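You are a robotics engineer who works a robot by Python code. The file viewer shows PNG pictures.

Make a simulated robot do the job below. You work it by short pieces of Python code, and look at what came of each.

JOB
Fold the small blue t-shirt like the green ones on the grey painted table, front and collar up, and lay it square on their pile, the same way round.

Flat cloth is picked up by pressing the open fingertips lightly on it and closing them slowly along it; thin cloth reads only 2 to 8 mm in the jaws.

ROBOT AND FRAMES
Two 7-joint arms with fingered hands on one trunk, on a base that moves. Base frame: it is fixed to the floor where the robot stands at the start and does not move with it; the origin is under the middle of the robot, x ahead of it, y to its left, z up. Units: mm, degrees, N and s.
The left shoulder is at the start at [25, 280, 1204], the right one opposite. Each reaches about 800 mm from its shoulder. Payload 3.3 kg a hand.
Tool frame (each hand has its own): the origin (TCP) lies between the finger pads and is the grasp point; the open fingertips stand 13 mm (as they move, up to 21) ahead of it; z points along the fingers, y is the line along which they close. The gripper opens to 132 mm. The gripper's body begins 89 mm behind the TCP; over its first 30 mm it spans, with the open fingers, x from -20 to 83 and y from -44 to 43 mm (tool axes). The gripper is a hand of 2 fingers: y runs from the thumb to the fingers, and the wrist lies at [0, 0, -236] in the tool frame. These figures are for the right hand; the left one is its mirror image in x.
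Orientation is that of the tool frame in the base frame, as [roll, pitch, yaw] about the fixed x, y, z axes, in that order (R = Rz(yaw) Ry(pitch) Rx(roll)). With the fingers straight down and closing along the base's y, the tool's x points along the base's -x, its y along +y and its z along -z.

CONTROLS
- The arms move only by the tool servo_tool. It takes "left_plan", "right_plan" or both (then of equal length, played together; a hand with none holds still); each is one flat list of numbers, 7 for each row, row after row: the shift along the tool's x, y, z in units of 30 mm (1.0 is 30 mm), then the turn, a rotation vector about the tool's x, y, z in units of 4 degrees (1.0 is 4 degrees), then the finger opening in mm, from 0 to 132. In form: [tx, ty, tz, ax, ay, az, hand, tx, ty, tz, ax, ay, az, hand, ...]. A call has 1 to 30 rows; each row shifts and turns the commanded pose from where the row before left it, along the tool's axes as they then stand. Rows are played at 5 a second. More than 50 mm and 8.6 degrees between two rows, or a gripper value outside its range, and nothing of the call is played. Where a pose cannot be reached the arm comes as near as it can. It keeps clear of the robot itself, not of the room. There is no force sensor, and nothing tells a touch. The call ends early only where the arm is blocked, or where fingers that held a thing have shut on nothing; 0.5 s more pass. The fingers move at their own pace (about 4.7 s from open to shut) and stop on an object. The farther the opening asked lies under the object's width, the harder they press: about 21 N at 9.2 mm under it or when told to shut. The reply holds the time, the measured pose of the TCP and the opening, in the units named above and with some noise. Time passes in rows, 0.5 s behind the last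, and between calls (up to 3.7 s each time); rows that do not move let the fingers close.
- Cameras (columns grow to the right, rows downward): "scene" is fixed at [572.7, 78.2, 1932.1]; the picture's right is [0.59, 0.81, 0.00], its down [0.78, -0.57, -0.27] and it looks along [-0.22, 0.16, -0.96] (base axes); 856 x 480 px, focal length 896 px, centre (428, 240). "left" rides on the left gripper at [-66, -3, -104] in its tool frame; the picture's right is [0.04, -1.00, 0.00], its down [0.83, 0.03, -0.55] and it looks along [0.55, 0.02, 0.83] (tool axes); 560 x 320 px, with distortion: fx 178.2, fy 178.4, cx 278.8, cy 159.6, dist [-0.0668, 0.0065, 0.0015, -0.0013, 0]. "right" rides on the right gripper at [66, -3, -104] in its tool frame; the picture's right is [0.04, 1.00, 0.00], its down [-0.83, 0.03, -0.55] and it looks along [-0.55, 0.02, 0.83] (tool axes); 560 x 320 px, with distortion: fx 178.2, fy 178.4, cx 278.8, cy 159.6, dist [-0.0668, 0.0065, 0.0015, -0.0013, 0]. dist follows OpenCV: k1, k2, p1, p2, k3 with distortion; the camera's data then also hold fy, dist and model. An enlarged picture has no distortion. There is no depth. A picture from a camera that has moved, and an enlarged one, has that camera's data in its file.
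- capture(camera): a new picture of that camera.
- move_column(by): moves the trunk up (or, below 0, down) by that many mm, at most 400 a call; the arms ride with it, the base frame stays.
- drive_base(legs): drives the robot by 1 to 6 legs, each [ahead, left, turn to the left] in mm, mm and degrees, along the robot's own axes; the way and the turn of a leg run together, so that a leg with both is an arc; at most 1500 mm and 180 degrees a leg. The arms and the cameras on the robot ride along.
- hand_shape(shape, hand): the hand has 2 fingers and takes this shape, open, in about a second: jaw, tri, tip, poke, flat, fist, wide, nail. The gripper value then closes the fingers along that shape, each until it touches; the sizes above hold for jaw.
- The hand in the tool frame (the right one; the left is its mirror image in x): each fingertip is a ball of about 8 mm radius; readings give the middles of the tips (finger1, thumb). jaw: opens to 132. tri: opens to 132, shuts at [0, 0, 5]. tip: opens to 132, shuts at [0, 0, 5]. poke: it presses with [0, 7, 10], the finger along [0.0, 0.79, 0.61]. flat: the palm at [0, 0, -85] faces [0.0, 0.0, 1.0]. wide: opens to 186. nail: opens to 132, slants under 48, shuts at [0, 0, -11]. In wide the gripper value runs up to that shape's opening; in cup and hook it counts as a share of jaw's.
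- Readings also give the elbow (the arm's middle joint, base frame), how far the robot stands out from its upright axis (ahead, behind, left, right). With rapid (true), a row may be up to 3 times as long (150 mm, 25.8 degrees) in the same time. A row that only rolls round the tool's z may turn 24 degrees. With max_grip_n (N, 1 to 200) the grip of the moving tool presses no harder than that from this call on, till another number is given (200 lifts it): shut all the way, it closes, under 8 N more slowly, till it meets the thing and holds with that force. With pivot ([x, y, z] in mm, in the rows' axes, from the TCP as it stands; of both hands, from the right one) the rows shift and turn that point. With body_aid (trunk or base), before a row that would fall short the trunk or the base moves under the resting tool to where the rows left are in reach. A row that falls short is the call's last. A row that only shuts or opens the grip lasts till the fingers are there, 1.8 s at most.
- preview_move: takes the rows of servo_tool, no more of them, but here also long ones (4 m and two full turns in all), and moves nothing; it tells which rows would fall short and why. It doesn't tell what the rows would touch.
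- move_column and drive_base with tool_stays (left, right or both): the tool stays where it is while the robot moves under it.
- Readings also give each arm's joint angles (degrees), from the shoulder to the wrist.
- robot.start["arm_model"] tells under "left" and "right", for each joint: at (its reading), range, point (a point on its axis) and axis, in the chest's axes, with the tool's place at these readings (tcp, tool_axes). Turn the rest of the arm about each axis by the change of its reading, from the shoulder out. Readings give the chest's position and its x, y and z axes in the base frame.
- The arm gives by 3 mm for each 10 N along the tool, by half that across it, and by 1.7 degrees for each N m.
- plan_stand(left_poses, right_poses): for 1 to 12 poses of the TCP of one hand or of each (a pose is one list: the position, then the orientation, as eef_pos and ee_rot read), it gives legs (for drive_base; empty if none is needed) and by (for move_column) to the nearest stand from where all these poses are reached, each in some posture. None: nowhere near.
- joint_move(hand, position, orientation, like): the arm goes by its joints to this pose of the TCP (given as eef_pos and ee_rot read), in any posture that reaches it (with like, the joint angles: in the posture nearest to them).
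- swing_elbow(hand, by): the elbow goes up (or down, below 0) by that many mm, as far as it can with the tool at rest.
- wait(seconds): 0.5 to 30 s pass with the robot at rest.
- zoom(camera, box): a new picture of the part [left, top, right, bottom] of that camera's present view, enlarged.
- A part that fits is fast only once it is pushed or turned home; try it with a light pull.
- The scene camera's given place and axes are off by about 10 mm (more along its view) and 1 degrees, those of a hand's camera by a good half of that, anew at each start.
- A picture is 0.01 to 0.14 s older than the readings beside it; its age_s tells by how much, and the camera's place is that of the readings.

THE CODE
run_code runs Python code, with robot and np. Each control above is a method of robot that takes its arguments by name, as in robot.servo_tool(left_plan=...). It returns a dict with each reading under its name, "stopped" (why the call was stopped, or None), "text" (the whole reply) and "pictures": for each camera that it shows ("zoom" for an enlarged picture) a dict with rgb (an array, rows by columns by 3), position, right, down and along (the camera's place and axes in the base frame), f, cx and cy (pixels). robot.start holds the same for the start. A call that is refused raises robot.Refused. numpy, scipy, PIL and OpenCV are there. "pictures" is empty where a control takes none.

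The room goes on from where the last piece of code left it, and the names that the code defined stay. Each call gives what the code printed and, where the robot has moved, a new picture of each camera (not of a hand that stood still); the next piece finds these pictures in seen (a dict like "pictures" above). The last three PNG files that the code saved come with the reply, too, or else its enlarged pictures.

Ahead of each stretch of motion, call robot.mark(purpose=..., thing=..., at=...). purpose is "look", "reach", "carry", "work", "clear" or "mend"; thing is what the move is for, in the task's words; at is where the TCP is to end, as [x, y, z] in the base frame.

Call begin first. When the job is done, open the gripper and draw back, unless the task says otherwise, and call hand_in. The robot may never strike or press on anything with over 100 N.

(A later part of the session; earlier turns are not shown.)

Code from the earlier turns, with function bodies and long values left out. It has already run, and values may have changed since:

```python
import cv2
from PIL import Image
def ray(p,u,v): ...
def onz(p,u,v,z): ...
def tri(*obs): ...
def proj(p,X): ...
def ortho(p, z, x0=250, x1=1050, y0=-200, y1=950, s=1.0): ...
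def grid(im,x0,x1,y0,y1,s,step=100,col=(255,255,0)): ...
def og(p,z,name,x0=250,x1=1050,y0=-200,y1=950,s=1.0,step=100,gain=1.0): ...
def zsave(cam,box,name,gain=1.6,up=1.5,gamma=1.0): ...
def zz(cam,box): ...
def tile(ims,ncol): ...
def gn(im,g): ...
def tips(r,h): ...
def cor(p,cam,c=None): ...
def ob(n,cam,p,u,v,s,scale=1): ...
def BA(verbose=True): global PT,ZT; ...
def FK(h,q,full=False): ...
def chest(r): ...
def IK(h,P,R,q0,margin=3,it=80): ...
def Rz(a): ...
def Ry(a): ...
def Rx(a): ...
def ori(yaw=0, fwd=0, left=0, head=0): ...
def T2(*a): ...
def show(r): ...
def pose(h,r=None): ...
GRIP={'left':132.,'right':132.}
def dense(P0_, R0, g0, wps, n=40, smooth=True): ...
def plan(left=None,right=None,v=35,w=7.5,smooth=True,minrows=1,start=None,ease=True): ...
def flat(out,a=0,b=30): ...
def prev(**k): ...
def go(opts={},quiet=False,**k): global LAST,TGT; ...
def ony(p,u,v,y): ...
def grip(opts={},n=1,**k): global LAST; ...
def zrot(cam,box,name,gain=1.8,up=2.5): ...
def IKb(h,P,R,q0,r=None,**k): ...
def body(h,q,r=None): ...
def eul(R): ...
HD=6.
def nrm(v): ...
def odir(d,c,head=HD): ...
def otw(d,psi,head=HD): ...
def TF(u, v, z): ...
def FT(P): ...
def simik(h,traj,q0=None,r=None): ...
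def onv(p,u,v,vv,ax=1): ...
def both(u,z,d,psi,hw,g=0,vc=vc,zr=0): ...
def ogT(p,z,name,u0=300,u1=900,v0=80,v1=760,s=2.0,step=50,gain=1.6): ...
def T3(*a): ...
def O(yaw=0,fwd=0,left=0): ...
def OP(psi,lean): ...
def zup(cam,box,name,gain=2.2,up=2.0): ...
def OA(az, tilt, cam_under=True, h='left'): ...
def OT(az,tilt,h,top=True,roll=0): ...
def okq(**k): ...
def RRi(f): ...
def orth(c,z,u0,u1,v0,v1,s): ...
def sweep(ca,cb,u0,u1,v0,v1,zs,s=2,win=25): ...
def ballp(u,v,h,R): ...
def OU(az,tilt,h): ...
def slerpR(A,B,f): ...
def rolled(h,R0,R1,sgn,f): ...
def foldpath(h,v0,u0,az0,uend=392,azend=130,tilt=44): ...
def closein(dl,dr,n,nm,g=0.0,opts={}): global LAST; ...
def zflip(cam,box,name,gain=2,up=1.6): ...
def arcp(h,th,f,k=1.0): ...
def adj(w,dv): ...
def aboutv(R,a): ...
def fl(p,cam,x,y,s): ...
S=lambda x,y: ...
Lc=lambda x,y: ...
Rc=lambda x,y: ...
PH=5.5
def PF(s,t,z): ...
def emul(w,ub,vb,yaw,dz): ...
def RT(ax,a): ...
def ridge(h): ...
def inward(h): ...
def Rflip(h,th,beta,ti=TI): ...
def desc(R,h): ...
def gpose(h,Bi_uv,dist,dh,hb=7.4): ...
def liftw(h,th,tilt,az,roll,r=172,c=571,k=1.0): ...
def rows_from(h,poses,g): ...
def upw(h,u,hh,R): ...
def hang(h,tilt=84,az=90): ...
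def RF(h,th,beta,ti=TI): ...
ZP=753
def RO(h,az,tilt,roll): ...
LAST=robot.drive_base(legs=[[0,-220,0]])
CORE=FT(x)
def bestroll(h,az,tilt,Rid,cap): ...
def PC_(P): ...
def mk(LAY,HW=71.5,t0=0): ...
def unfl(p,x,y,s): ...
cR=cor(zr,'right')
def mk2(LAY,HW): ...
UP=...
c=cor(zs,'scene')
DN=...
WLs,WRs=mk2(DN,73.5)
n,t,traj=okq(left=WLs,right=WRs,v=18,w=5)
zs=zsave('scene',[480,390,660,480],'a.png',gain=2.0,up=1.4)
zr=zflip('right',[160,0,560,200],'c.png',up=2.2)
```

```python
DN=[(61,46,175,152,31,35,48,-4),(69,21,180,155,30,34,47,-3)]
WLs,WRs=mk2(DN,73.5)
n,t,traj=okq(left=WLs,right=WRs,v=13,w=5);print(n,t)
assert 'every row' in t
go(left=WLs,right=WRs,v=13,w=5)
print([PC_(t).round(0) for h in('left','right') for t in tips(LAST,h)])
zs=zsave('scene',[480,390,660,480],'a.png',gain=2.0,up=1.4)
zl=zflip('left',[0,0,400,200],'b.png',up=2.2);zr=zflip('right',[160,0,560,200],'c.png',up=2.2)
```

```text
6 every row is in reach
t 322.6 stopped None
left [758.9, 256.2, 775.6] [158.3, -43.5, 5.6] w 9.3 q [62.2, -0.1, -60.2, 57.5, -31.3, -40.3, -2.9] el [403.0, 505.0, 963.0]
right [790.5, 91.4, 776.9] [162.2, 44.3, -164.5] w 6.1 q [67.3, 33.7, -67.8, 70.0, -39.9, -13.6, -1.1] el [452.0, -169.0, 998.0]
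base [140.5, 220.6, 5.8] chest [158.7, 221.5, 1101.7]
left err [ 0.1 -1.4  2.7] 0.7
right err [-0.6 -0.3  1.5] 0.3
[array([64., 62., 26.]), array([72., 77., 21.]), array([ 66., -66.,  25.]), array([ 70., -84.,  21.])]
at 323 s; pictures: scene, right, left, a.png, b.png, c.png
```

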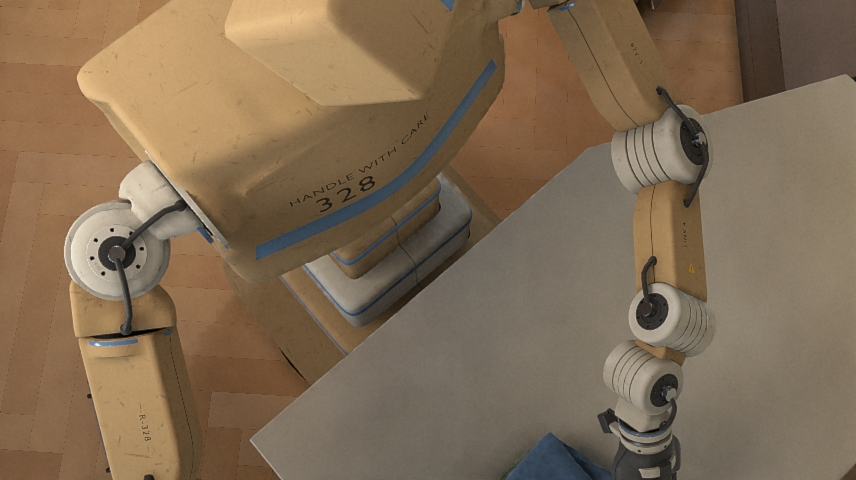

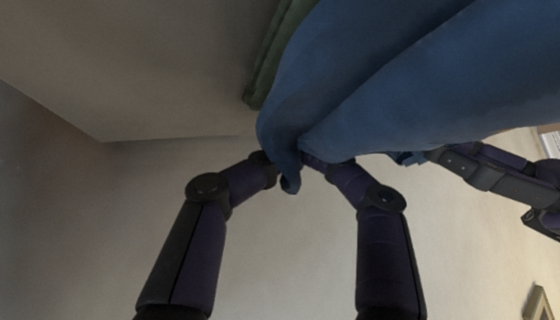

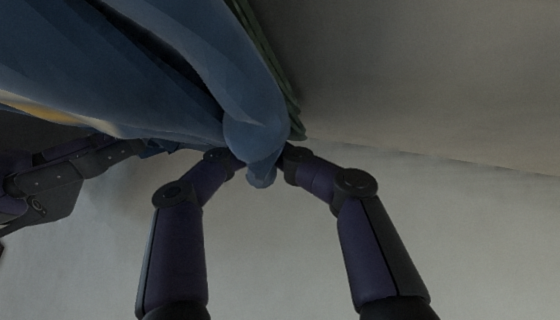

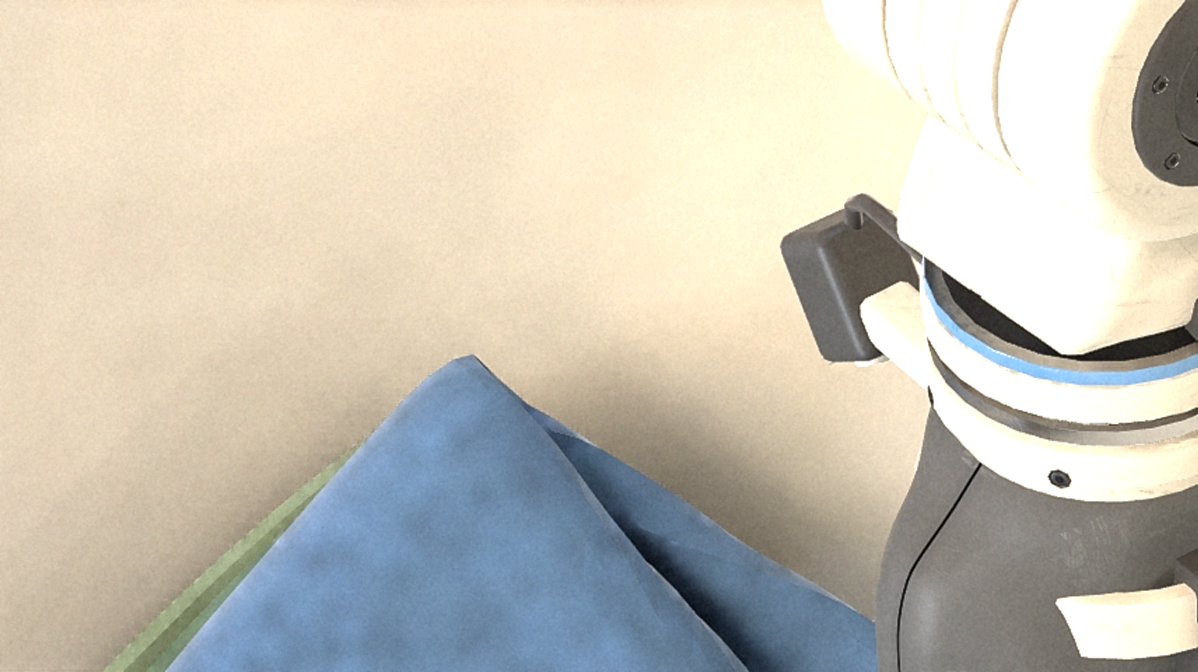

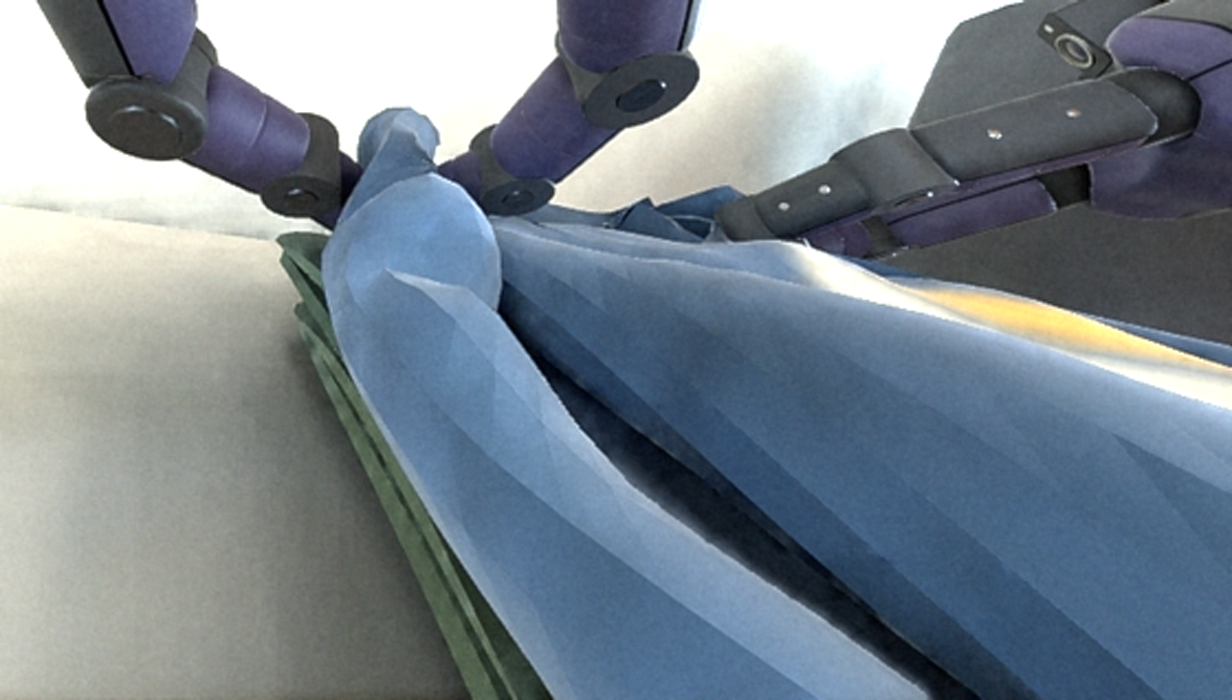

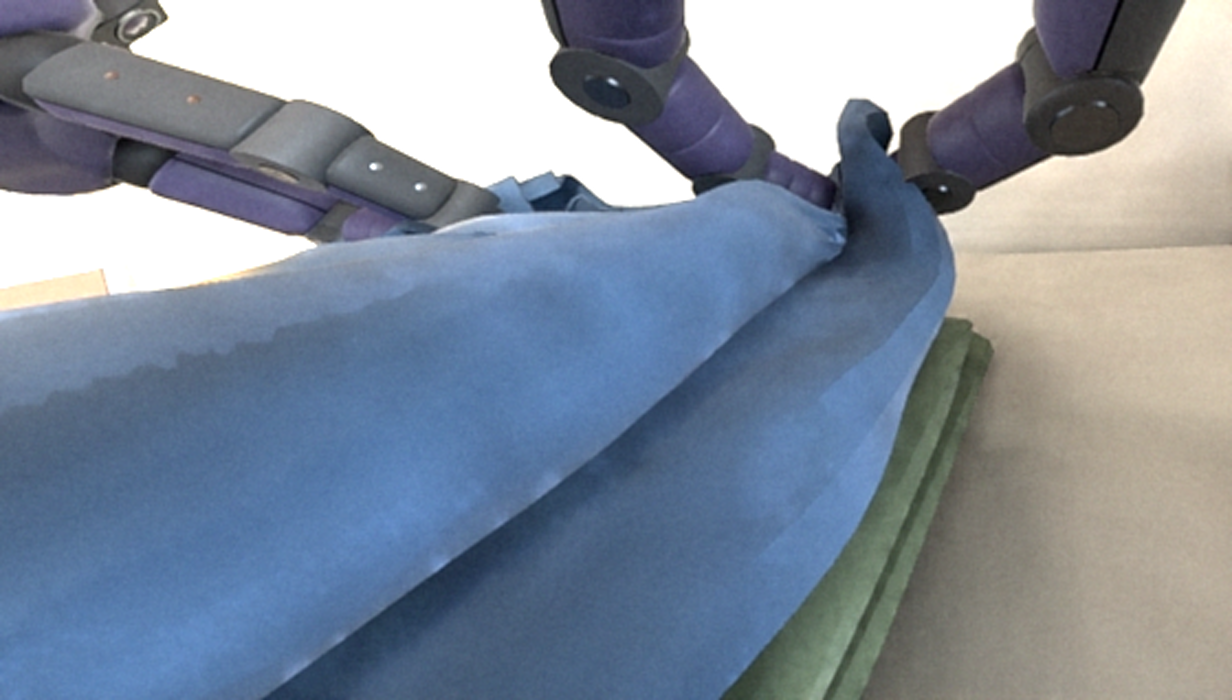

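```python
robot.mark(purpose='clear',thing='folded blue t-shirt on the green pile',at=[float(x) for x in PF(-70,-105,930)])
(pL,RL_),(pR,RR_)=pose('left'),pose('right')
def dP(s,t,z): return PF(s,t,z)-PF(0,0,0)
W1L=[(pL+dP(6,11,4),RL_,38)];W1R=[(pR+dP(5,-12,4),RR_,36)]
W2L=[(pL+dP(13,26,14),RL_,38),(pL+dP(12,40,45),RL_,38),(PF(20,125,880),OU(-32,32,'left'),45),(PF(-65,115,925),OU(-32,8,'left'),60)]
W2R=[(pR+dP(11,-26,14),RR_,36),(pR+dP(8,-38,45),RR_,36),(PF(20,-115,880),OU(36,32,'right'),45),(PF(-70,-105,925),OU(40,8,'right'),60)]
n,t,traj=okq(left=W1L+W2L,right=W1R+W2R,v=22,w=6);print(n,t)
wr=[FT(p-236*R[:,2]) for p,R in zip(*traj['right'])];print('wrist to mat axis',min(np.hypot(*(w-CORE)[:2]) for w in wr).round(0))
assert 'every row' in t
GRIP['left']=38;GRIP['right']=36
go(left=W1L,right=W1R,minrows=6,quiet=True)
go(left=W2L,right=W2R,v=22,w=6)
zl=zflip('left',[130,0,430,200],'b.png',up=2.2);zr=zflip('right',[130,0,430,200],'c.png',up=2.2)
```

```text
14 left hand would fall short: row 13, 14 (row 13: the arm would meet the robot's body; short by 18.0 mm and 4.0 degrees; no clear posture reaches the last pose from here; i
wrist to mat axis 198.0
Traceback (most recent call last):
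  File "code163", line 10, in <module>
    assert 'every row' in t
           ^^^^^^^^^^^^^^^^
AssertionError
at 323 s; pictures: scene
```

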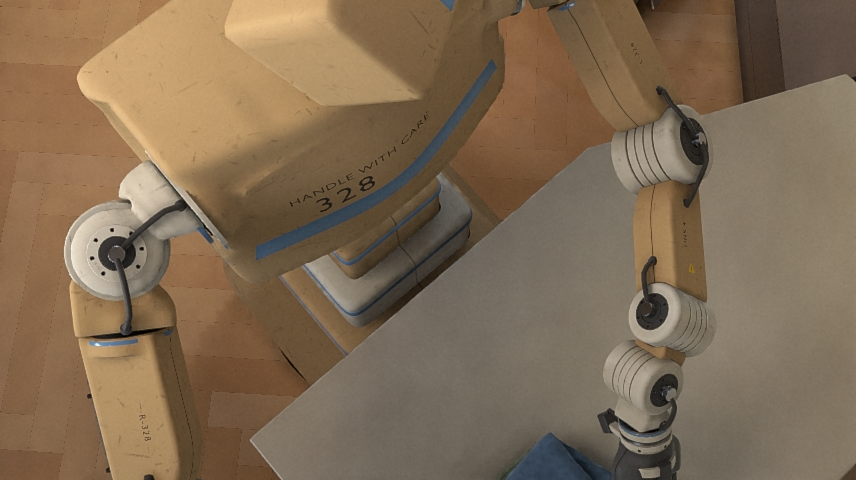

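```python
RR2=Rz(-8)@RR_;RR3=Rz(-14)@RR_
W1R=[(pR+dP(5,-12,4),Rz(-3)@RR_,36)]
W2L=[(pL+dP(13,26,14),RL_,38),(pL+dP(12,40,45),RL_,38),(PF(10,140,875),OU(-34,34,'left'),45),(PF(-75,160,915),OU(-42,16,'left'),60)]
W2R=[(pR+dP(11,-26,14),RR2,36),(pR+dP(6,-36,45),RR3,36),(PF(10,-108,875),OU(28,32,'right'),45),(PF(-75,-100,920),OU(36,10,'right'),60)]
n,t,traj=okq(left=W1L+W2L,right=W1R+W2R,v=22,w=6);print(n,t)
wr=[FT(p-236*R[:,2]) for p,R in zip(*traj['right'])];print('wrist to mat axis',min(np.hypot(*(w-CORE)[:2]) for w in wr).round(0))
assert 'every row' in t
GRIP['left']=38;GRIP['right']=36
go(left=W1L,right=W1R,minrows=6,quiet=True)
go(left=W2L,right=W2R,v=22,w=6)
zl=zflip('left',[130,0,430,200],'b.png',up=2.2);zr=zflip('right',[130,0,430,200],'c.png',up=2.2)
```

```text
14 every row is in reach
wrist to mat axis 232.0
t 329.7 stopped None
left [599.8, 303.9, 914.7] [-179.8, -16.3, -36.0] w 59.4 q [108.2, 4.4, -86.2, 79.0, -84.0, 4.2, 34.3] el [426.0, 527.0, 1178.0]
right [652.3, 49.0, 920.4] [180.0, 10.3, -137.9] w 60.0 q [115.2, 27.1, -98.9, 81.7, -83.9, 15.5, 19.4] el [467.0, -135.0, 1199.0]
base [140.5, 220.7, 5.8] chest [159.6, 221.9, 1102.0]
left err [-0.7 -0.6 -0.3] 0.4
right err [-0.  -0.7  0.4] 0.3
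at 330 s; pictures: scene, right, left, b.png, c.png
```

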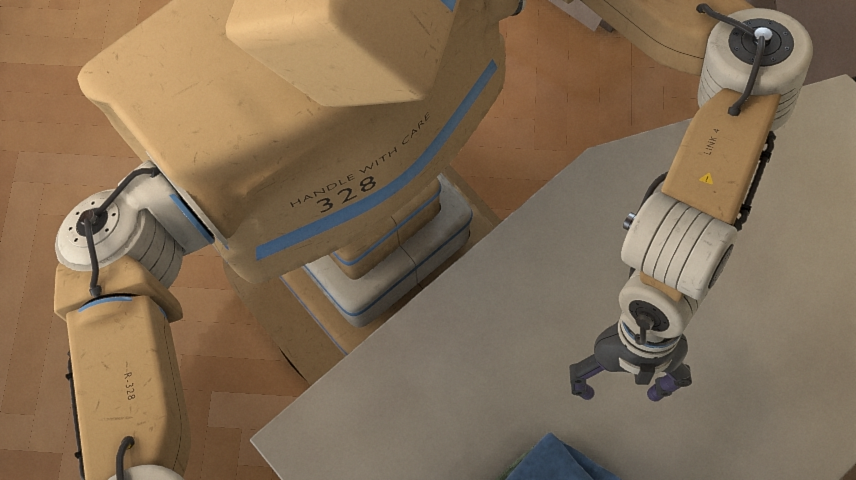

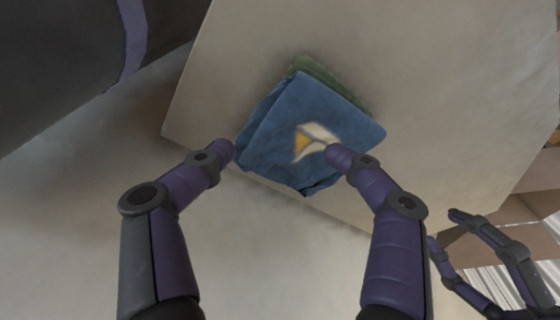

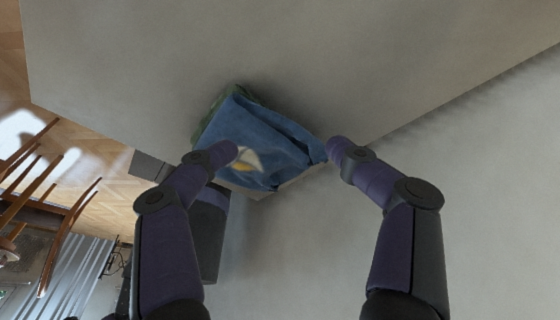

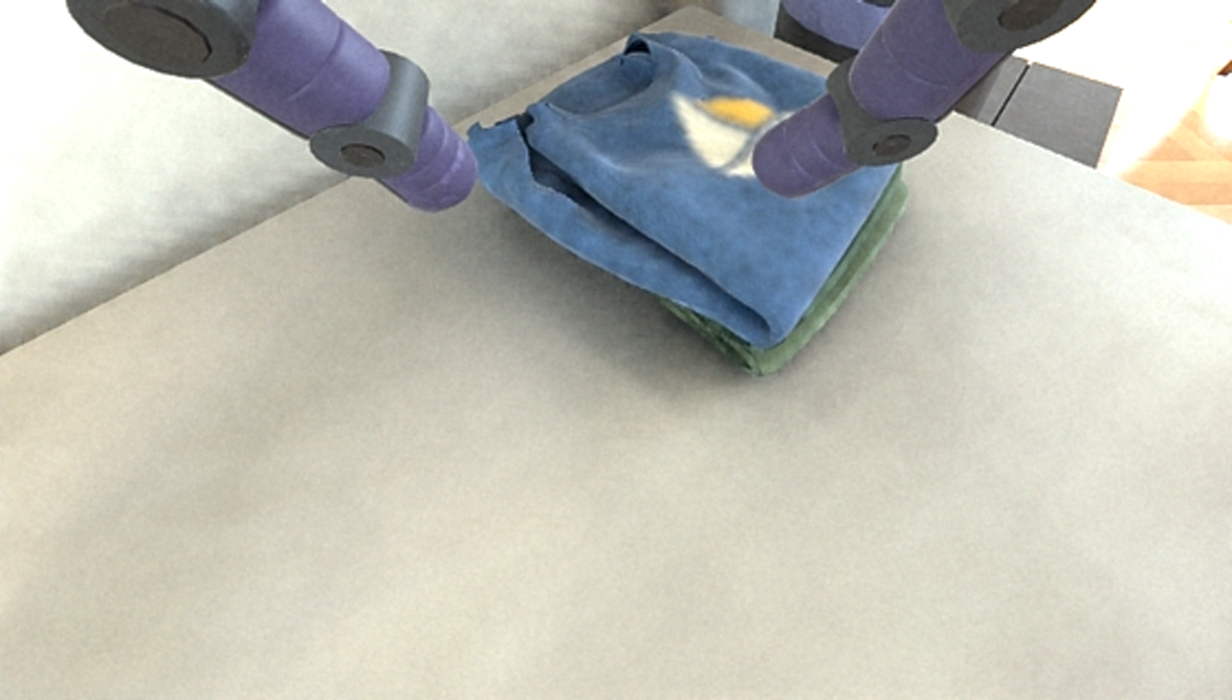

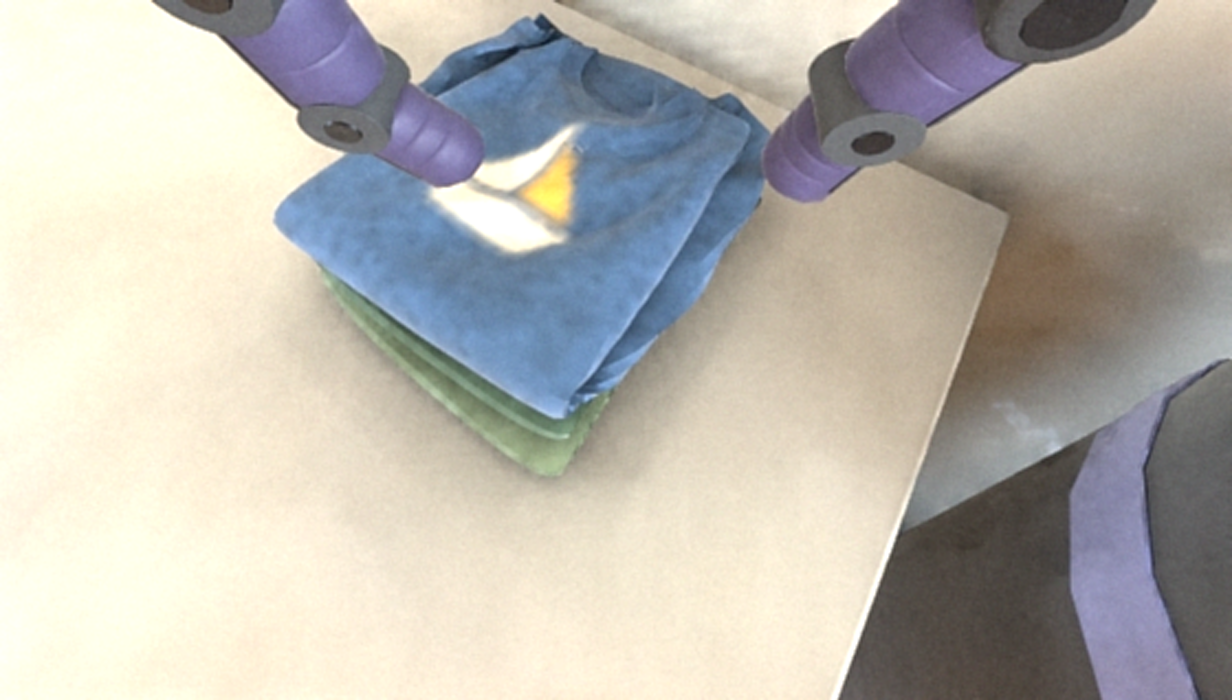

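```python
zr=zz('right',[210,55,410,205]);zl=zz('left',[170,70,350,205])
cR=cor(zr,'right');cL=cor(zl,'left')
def orthP(c,z,s=3.2,S=(-130,150),T=(-140,140),gain=2.2):
    ss,tt=np.meshgrid(np.arange(S[1],S[0],-1/s),np.arange(T[1],T[0],-1/s),indexing='ij')
    O_=PF(0,0,z);es=PF(1,0,z)-O_;et=PF(0,1,z)-O_
    P=O_+ss[...,None]*es+tt[...,None]*et-np.array(c['position'])
    Z=P@np.array(c['along']);x=(P@np.array(c['right']))/Z*c['f']+c['cx'];y=(P@np.array(c['down']))/Z*c['f']+c['cy']
    im=cv2.remap(gn(c['rgb'],gain),x.astype(np.float32),y.astype(np.float32),cv2.INTER_CUBIC)
    return im
def gridP(im,s=3.2,S=(-130,150),T=(-140,140)):
    im=im.copy();o=im.copy()
    for a in range(-120,151,20):
        y=int((S[1]-a)*s);cv2.line(o,(0,y),(o.shape[1],y),(255,255,0),1);cv2.putText(im,str(a),(2,y-2),0,.4,(255,0,0),1)
        x=int((T[1]-a)*s);cv2.line(o,(x,0),(x,o.shape[0]),(255,255,0),1);cv2.putText(im,str(a),(x+2,12),0,.4,(255,0,0),1)
    im=cv2.addWeighted(im,.75,o,.25,0)
    G=[PC_(TF(u,v,0))[:2] for u,v in((615,165),(808,187),(830,152),(840,55),(822,10),(630,-8))]
    cv2.polylines(im,[np.array([[(T[1]-t)*s,(S[1]-a)*s] for a,t in G],np.int32)],True,(255,0,0),1)
    return im
Image.fromarray(np.hstack([gridP(orthP(cL,ZP+14)),gridP(orthP(cR,ZP+14))])).save('a.png')
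Image.fromarray(np.ascontiguousarray(cv2.resize(gn(zl['rgb'],2.2),None,fx=2.2,fy=2.2,interpolation=cv2.INTER_CUBIC)[::-1,::-1])).save('b.png')
Image.fromarray(np.ascontiguousarray(cv2.resize(gn(zr['rgb'],2.2),None,fx=2.2,fy=2.2,interpolation=cv2.INTER_CUBIC)[::-1,::-1])).save('c.png')
print(PC_(np.array(cL['position'])),PC_(np.array(cR['position'])))
```

```text
[-135.69173234  226.74938539  240.1       ] [-142.95250077 -144.96600472  252.7       ]
at 330 s; pictures: a.png, b.png, c.png
```

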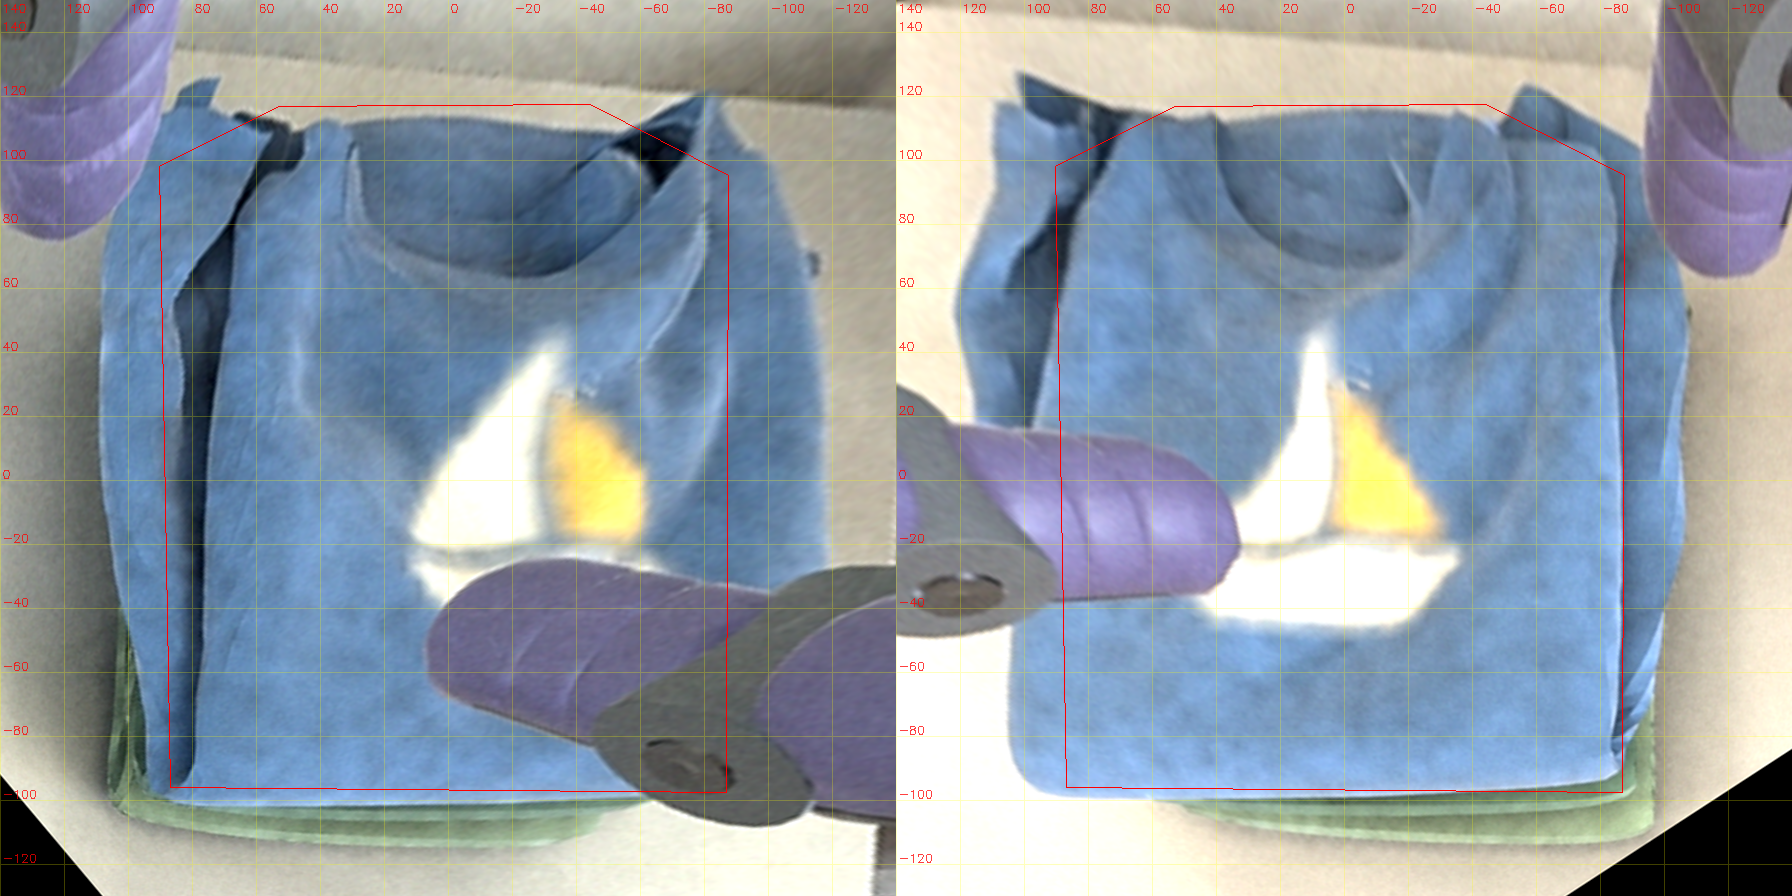

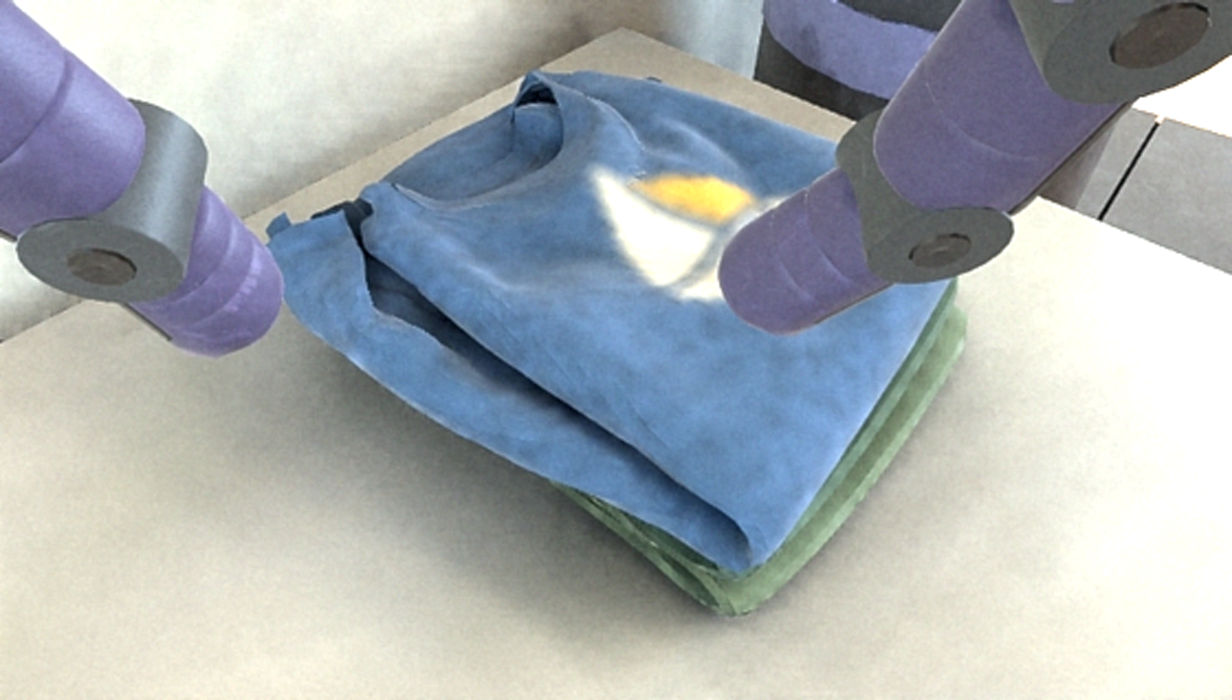

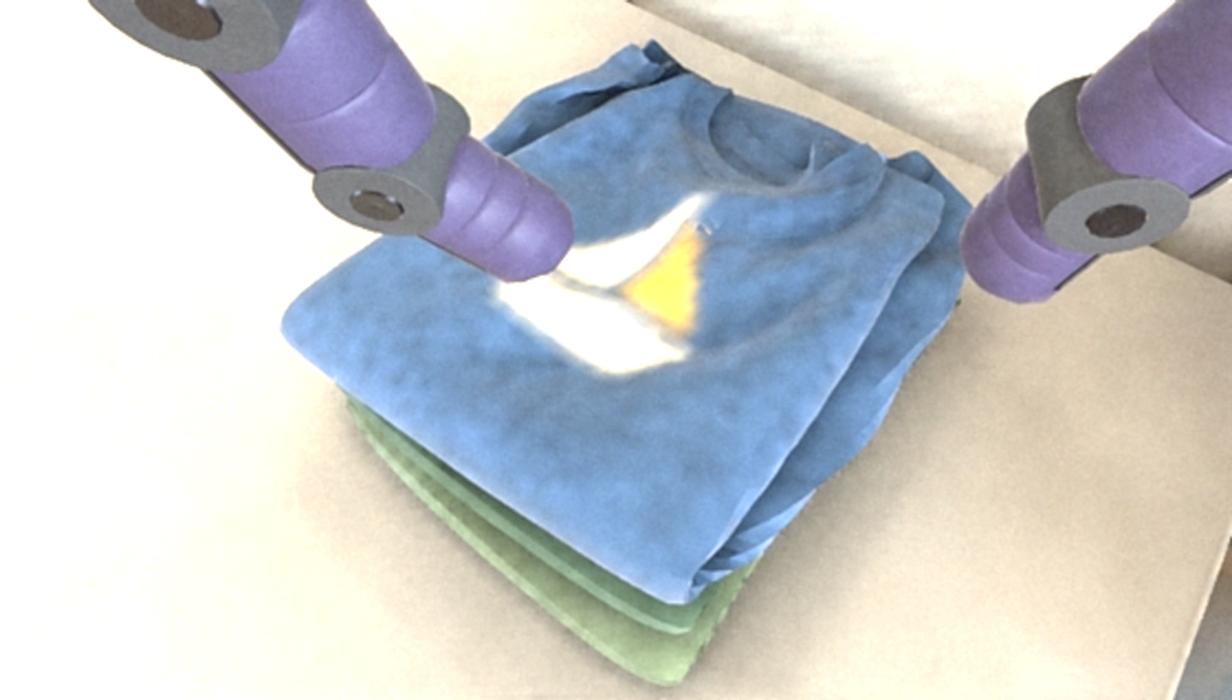

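```python
zl1=zflip('left',[255,110,335,175],'a.png',up=2.2,gain=2.4);zr1=zflip('right',[225,115,305,190],'b.png',up=2.2,gain=2.3);zr2=zflip('right',[270,155,350,205],'c.png',up=2.2,gain=2.3)
# height map from the two hand views
def orthG(c,z,s=1.5):
    im=orthP(c,z,s,gain=1).astype(np.float32);return im.mean(2)
Ss=[];zs_=np.arange(-6,56,1.5)
for z in zs_:
    A=cv2.GaussianBlur(orthG(cL,ZP+z),(0,0),1.2);B=cv2.GaussianBlur(orthG(cR,ZP+z),(0,0),1.2)
    A-=cv2.GaussianBlur(A,(0,0),7);B-=cv2.GaussianBlur(B,(0,0),7);f=lambda X:cv2.blur(X,(27,27))
    Ss.append(f(A*B)/np.sqrt(f(A*A)*f(B*B)+1e-6))
Ss=np.array(Ss);Hm=zs_[Ss.argmax(0)];Q=Ss.max(0)
print('     ',' '.join('%4d'%t for t in range(105,-106,-15)))
for a in range(110,-100,-15): print('%4d '%a,' '.join(('%4.0f'%Hm[int((150-a)*1.5),int((140-t)*1.5)] if Q[int((150-a)*1.5),int((140-t)*1.5)]>.55 else '   .') for t in range(105,-106,-15)))
```

```text
105   90   75   60   45   30   15    0  -15  -30  -45  -60  -75  -90 -105
 110    42    .    .   12    .   26   22    9    .    .    4    .    2   46    .
  95     .    6    .    .    .   21   27   21    .    .    .    .    .    .    .
  80     .    .    .    .    .   36   42   12    .    .    .    .   12   12    .
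  65     .   28   27    6   30    .   18   16   27    .    .   22   39   10   44
  50    36   28   26    .    .    .    .    .   28   28   34    .    .    .    .
  35     4    .   27    .    .    .    .   -6   12    .   33   33   16   16    2
  20    34   27   27   30    .   56   30   34   36   14    0   33   14   14   -2
   5     .    .    .   39    .    .   26    9   33   36   36    .   -3   -3   24
 -10    46    .    4    4    .   28   27   32   32   36   10   34    .   45   45
 -25    42    .   15    .    .   27   27    .   50    .   32    .    .   44   44
 -40     .    .    .    .    .    .    .    .   -2    0   20    .    .    .    .
 -55     .    .    .    .    .    .    .    .    .    .    .    .    .    .    .
 -70     .   26    .    .   38    .    .    .    .    .    .   -6    .    .    .
 -85     .   24    .    .    .    .    .    .    .   20   -2    .    .    .    .
at 330 s; pictures: a.png, b.png, c.png
```

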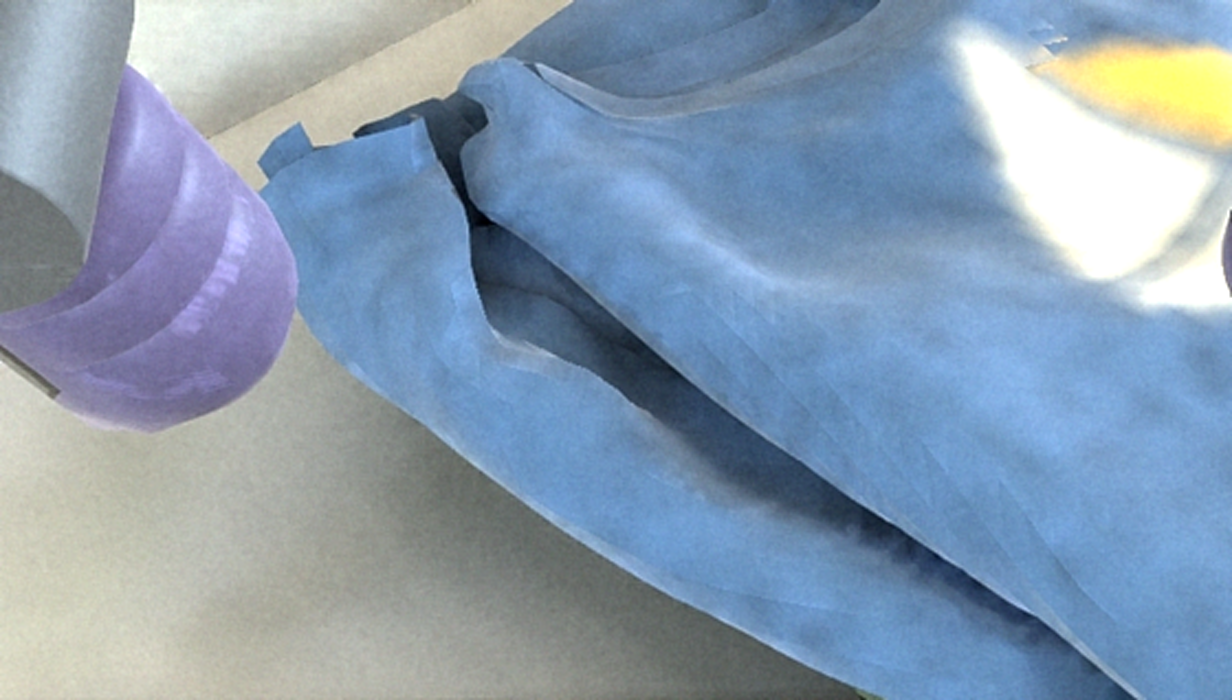

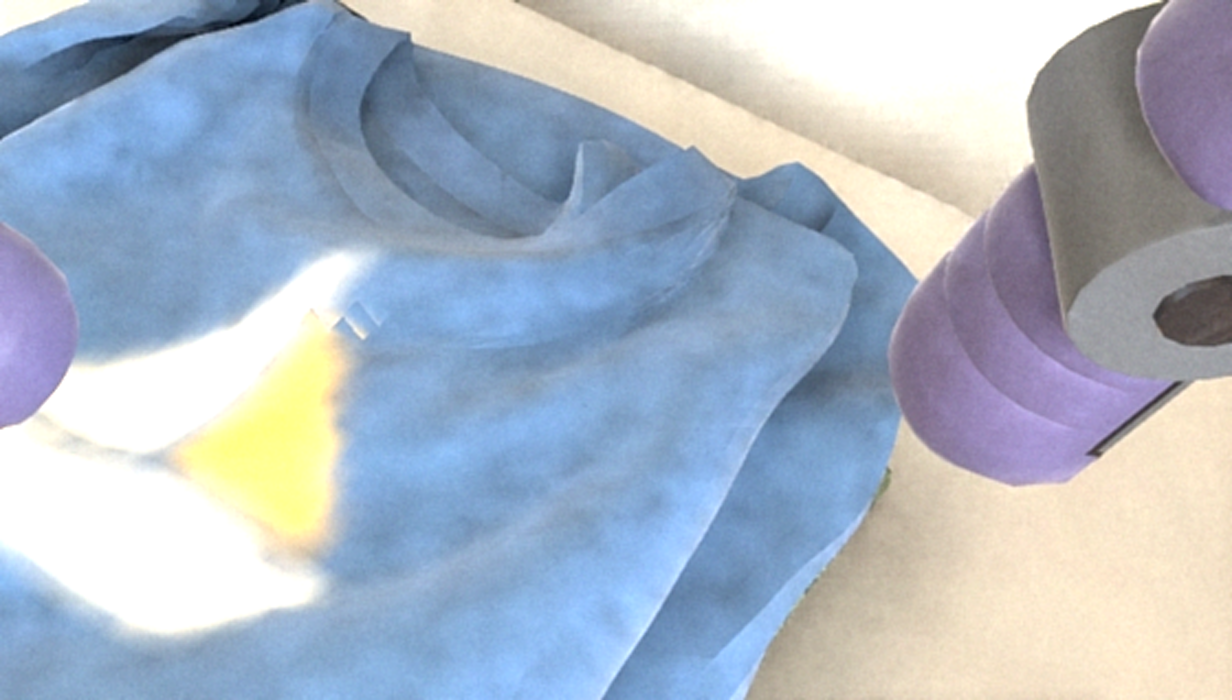

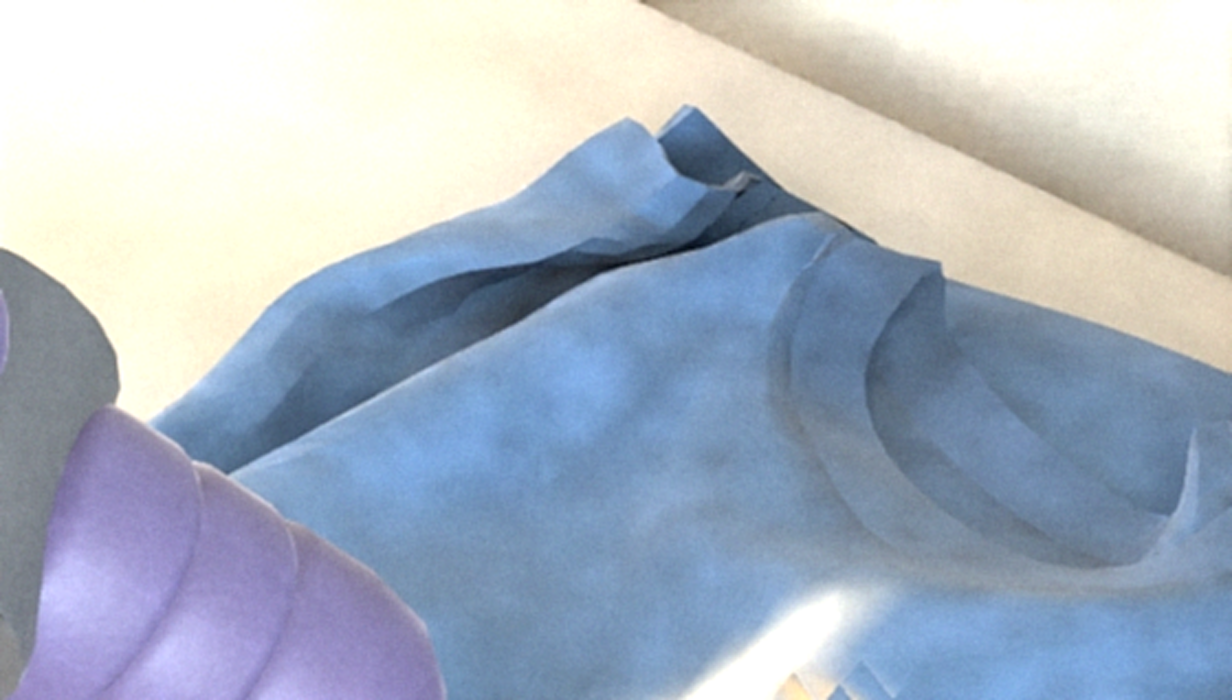

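```python
F=lambda p,cam,x,y:fl(p,cam,x,y,2.2)
def TP(*a):
    x,e=T2(*a);return PC_(x).round(0),np.round(e,1)
for nm,a in dict(lneck=(F(zl1,'left',535,63),F(zr2,'right',940,262)),lsh=(F(zl1,'left',470,72),F(zr2,'right',810,213)),hemL=(F(zl1,'left',298,123),F(zr2,'right',688,105)),skinL=(F(zl1,'left',262,192),F(zr2,'right',628,118)),flapL=(F(zl1,'left',420,118),F(zr2,'right',748,177)),crest=(F(zl1,'left',497,333),F(zr2,'right',375,310)),sail=(F(zl1,'left',960,35),F(zr2,'right',845,592)),rneck=(F(zl,'left',535,72),F(zr1,'right',693,148)),rback=(F(zl,'left',515,108),F(zr1,'right',582,142)),rsh=(F(zl,'left',600,72),F(zr1,'right',850,255)),sailR=(F(zl,'left',752,205),F(zr,'right',692,332)),hullL=(F(zl,'left',680,292),F(zr,'right',500,290)),foldR=(F(zl,'left',950,285),F(zr,'right',690,600)),foldL=(F(zl,'left',755,562),F(zr,'right',283,325)),greenNR=(F(zl,'left',965,320),F(zr,'right',680,683))).items(): print(nm,*TP(*a))
```

```text
lneck [101.  33.  22.] [3.5 3.5]
lsh [96. 52. 30.] [0.7 0.7]
hemL [106.  84.  32.] [0.7 0.7]
skinL [104.  95.  26.] [1.4 1.4]
flapL [97. 65. 29.] [2.5 2.5]
crest [44. 94. 27.] [1. 1.]
sail [27. -6. 38.] [0.7 0.7]
rneck [ 89. -46.  40.] [0.9 0.9]
rback [ 82. -24.  35.] [0.2 0.2]
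rsh [ 82. -83.  31.] [3.3 3.3]
sailR [-25. -38.  28.] [2.1 2.1]
hullL [-41.  30.  34.] [6.1 6.1]
foldR [-91. -82.  -4.] [5.4 5.4]
foldL [-98.  91.  20.] [1.6 1.6]
greenNR [-103.  -89.  -24.] [1.8 1.8]
at 330 s; pictures: none, as the robot has not moved
```

```python
def Rbar(h,lean,tilt=50):
    t=np.radians(tilt);R=odir((np.sin(t),0,-np.cos(t)),(-np.cos(t),0,-np.sin(t)),head=0)
    return Rz(HD+PH)@Rx(-lean if h=='left' else lean)@R
def barw(h,s,t,hh,R,g=0): return (PF(s,t,ZP+hh)-R@np.array([0,8,5.]),R,g)
BL=Rbar('left',28);BR=Rbar('right',10)
(pL,RL_),(pR,RR_)=pose('left'),pose('right')
WL=[barw('left',10,145,100,slerpR(RL_,BL,.6),10),barw('left',66,130,40,BL),barw('left',72,126,15,BL)]
WR=[barw('right',10,-118,100,slerpR(RR_,BR,.6),10),barw('right',62,-124,34,BR),barw('right',66,-122,6,BR)]
PushL=[barw('left',72,104,17,BL),barw('left',72,95,22,BL)];PushR=[barw('right',66,-103,8,BR),barw('right',66,-95,17,BR)]
n,t,traj=okq(left=WL+PushL,right=WR+PushR,v=22,w=6);print(n,t)
for h in('left','right'):
    print(simik(h,traj[h]).round(0)[-1],'cam min h',min(PC_(p+R@np.array([-83 if h=='left' else 83,0,-104]))[2] for p,R in zip(*traj[h])).round(0))
print('mat',min(min(np.hypot(*(FT(p+R@np.array(o))-CORE)[:2]) for o in([0,0,-236],[83,0,-104])) for p,R in zip(*traj['right'])).round(0))
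assert 'every row' in t
robot.mark(purpose='work',thing='tuck in the side edges of the blue t-shirt on the pile',at=[float(x) for x in PushR[-1][0]])
go(left=WL,right=WR,v=22,w=6)
print([PC_(t).round(0) for h in('left','right') for t in tips(LAST,h)])
def zup(cam,box,name,gain=2.2,up=2):
    p=zz(cam,box);im=cv2.resize(gn(p['rgb'],gain),None,fx=up,fy=up,interpolation=cv2.INTER_CUBIC)
    upv=np.array([p['right'][2],p['down'][2]]);k=0
    if abs(upv[0])>abs(upv[1]): k=1 if upv[0]>0 else 3
    elif upv[1]>0: k=2
    Image.fromarray(np.ascontiguousarray(np.rot90(im,k))).save(name);return p
zl=zup('left',[120,60,440,280],'b.png');zr=zup('right',[120,60,440,280],'c.png')
```

```text
16 every row is in reach
[  89.   -4. -120.   65.  -26.  -37.   -8.    1.] cam min h 44.0
[  93.   29. -122.   83.  -17.  -28.  -45.    1.] cam min h 67.0
mat 170.0
t 333.1 stopped None
left [750.4, 304.7, 775.3] [-130.0, -27.9, -78.7] w 0.0 q [92.6, -0.6, -126.6, 73.1, -23.4, -38.3, -3.3] el [437.0, 508.0, 1082.0]
right [795.5, 55.1, 767.4] [-130.5, 9.9, -78.6] w 0.0 q [92.5, 32.6, -123.7, 82.8, -13.3, -25.7, -48.5] el [474.0, -164.0, 1083.0]
base [140.5, 220.7, 5.8] chest [159.7, 221.7, 1102.9]
left err [-1.3 -0.4 -0.9] 0.2
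right err [-1.   0.1 -0.8] 0.5
[array([ 73., 128.,  16.]), array([ 81., 132.,  26.]), array([  66., -122.,    6.]), array([  75., -124.,   16.])]
at 333 s; pictures: scene, right, left, b.png, c.png
```

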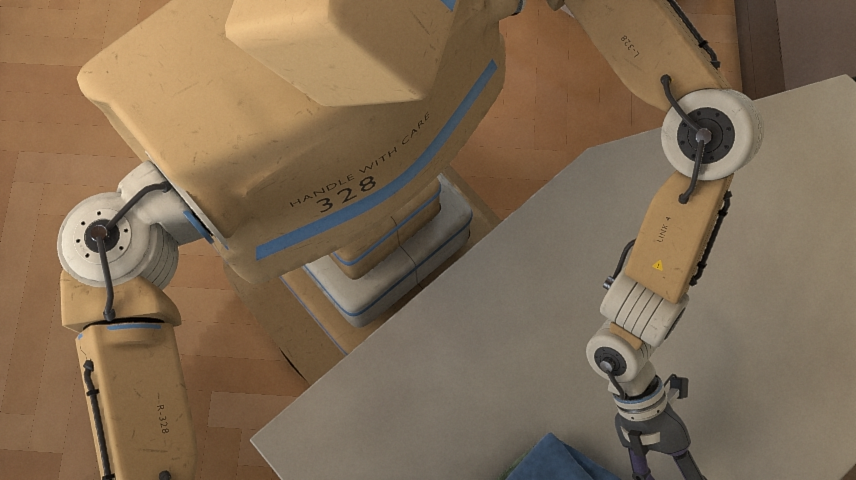

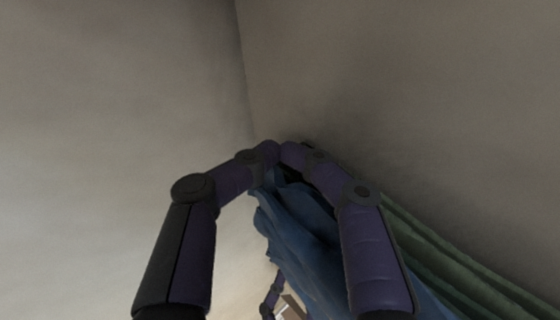

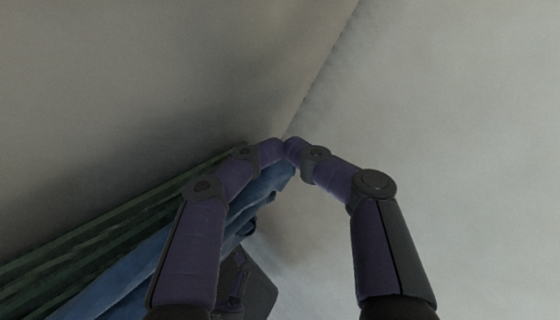

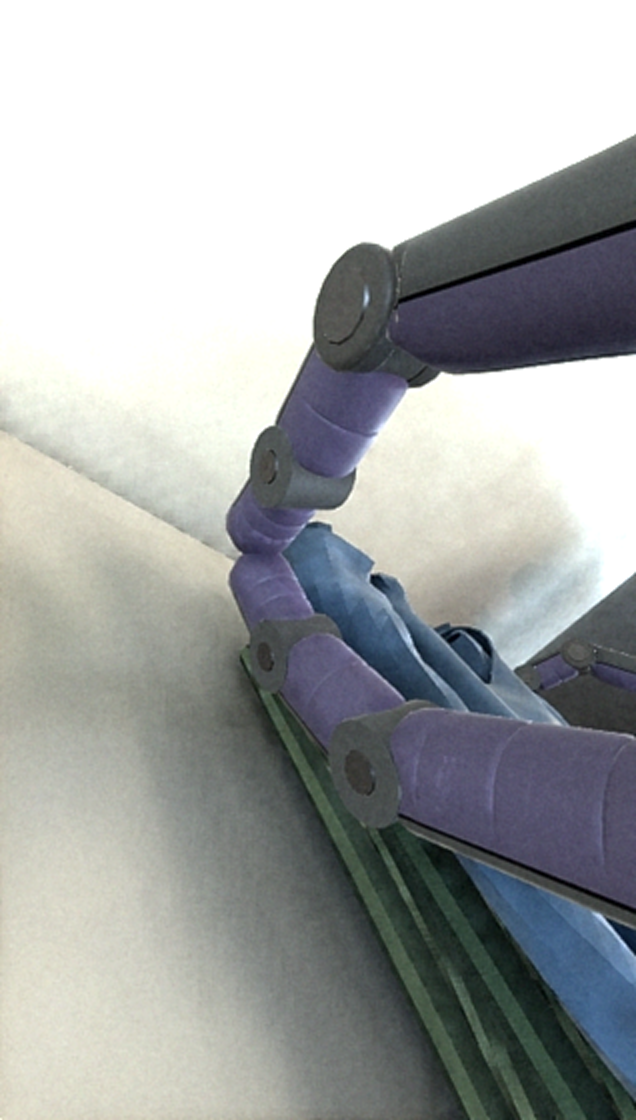

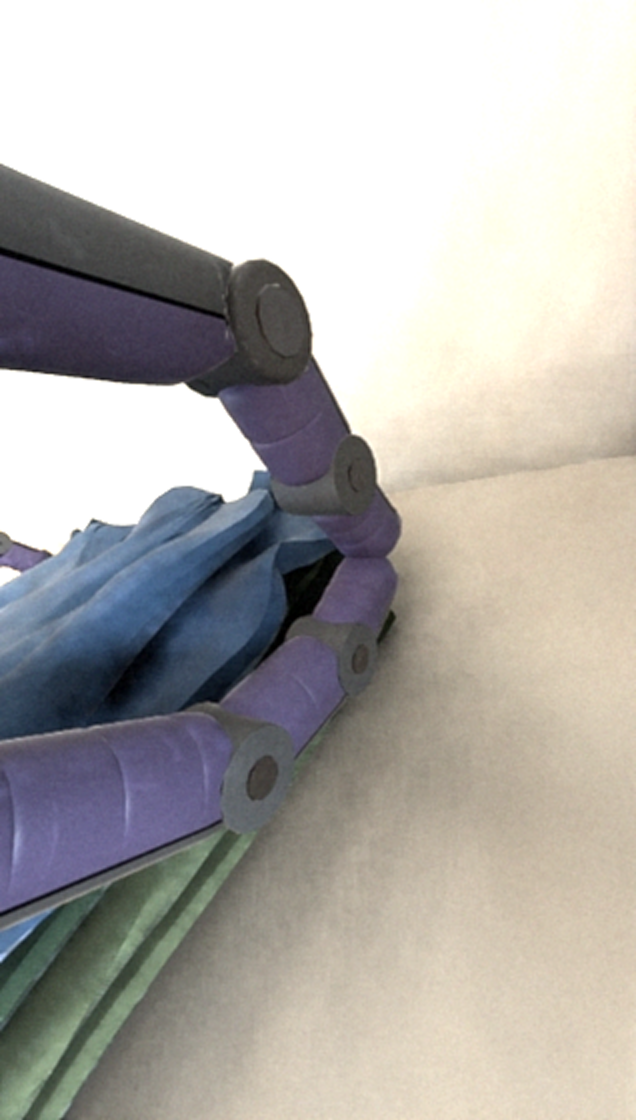

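```python
import inspect
for h in ('left','right'):
    P,R=pose(h)[:2]
    print(h,np.round(PC_(P),1),[np.round(PC_(t),1) for t in tips(LAST,h)] if not isinstance(tips(LAST,h),dict) else {k:np.round(PC_(v),1) for k,v in tips(LAST,h).items()})
```

```text
left [ 71.9 130.3  22.3] [array([ 72.7, 127.5,  16. ]), array([ 80.7, 132.3,  25.5])]
right [  66.4 -123.3   14.4] [array([  66.3, -121.6,    6. ]), array([  74.5, -124.4,   16.4])]
at 333 s; pictures: none, as the robot has not moved
```

```python
pl=zflip('left',[0,0,560,320],'a.png',gain=1.8,up=1.6)
pr=zflip('right',[0,0,560,320],'b.png',gain=1.8,up=1.6)
ps=robot.capture(camera='scene')['pictures']['scene']
Image.fromarray(gn(ps['rgb'],1.5)).save('c.png')
print(pl['rgb'].shape)
```

```text
(318, 560, 3)
at 333 s; pictures: a.png, b.png, c.png
```

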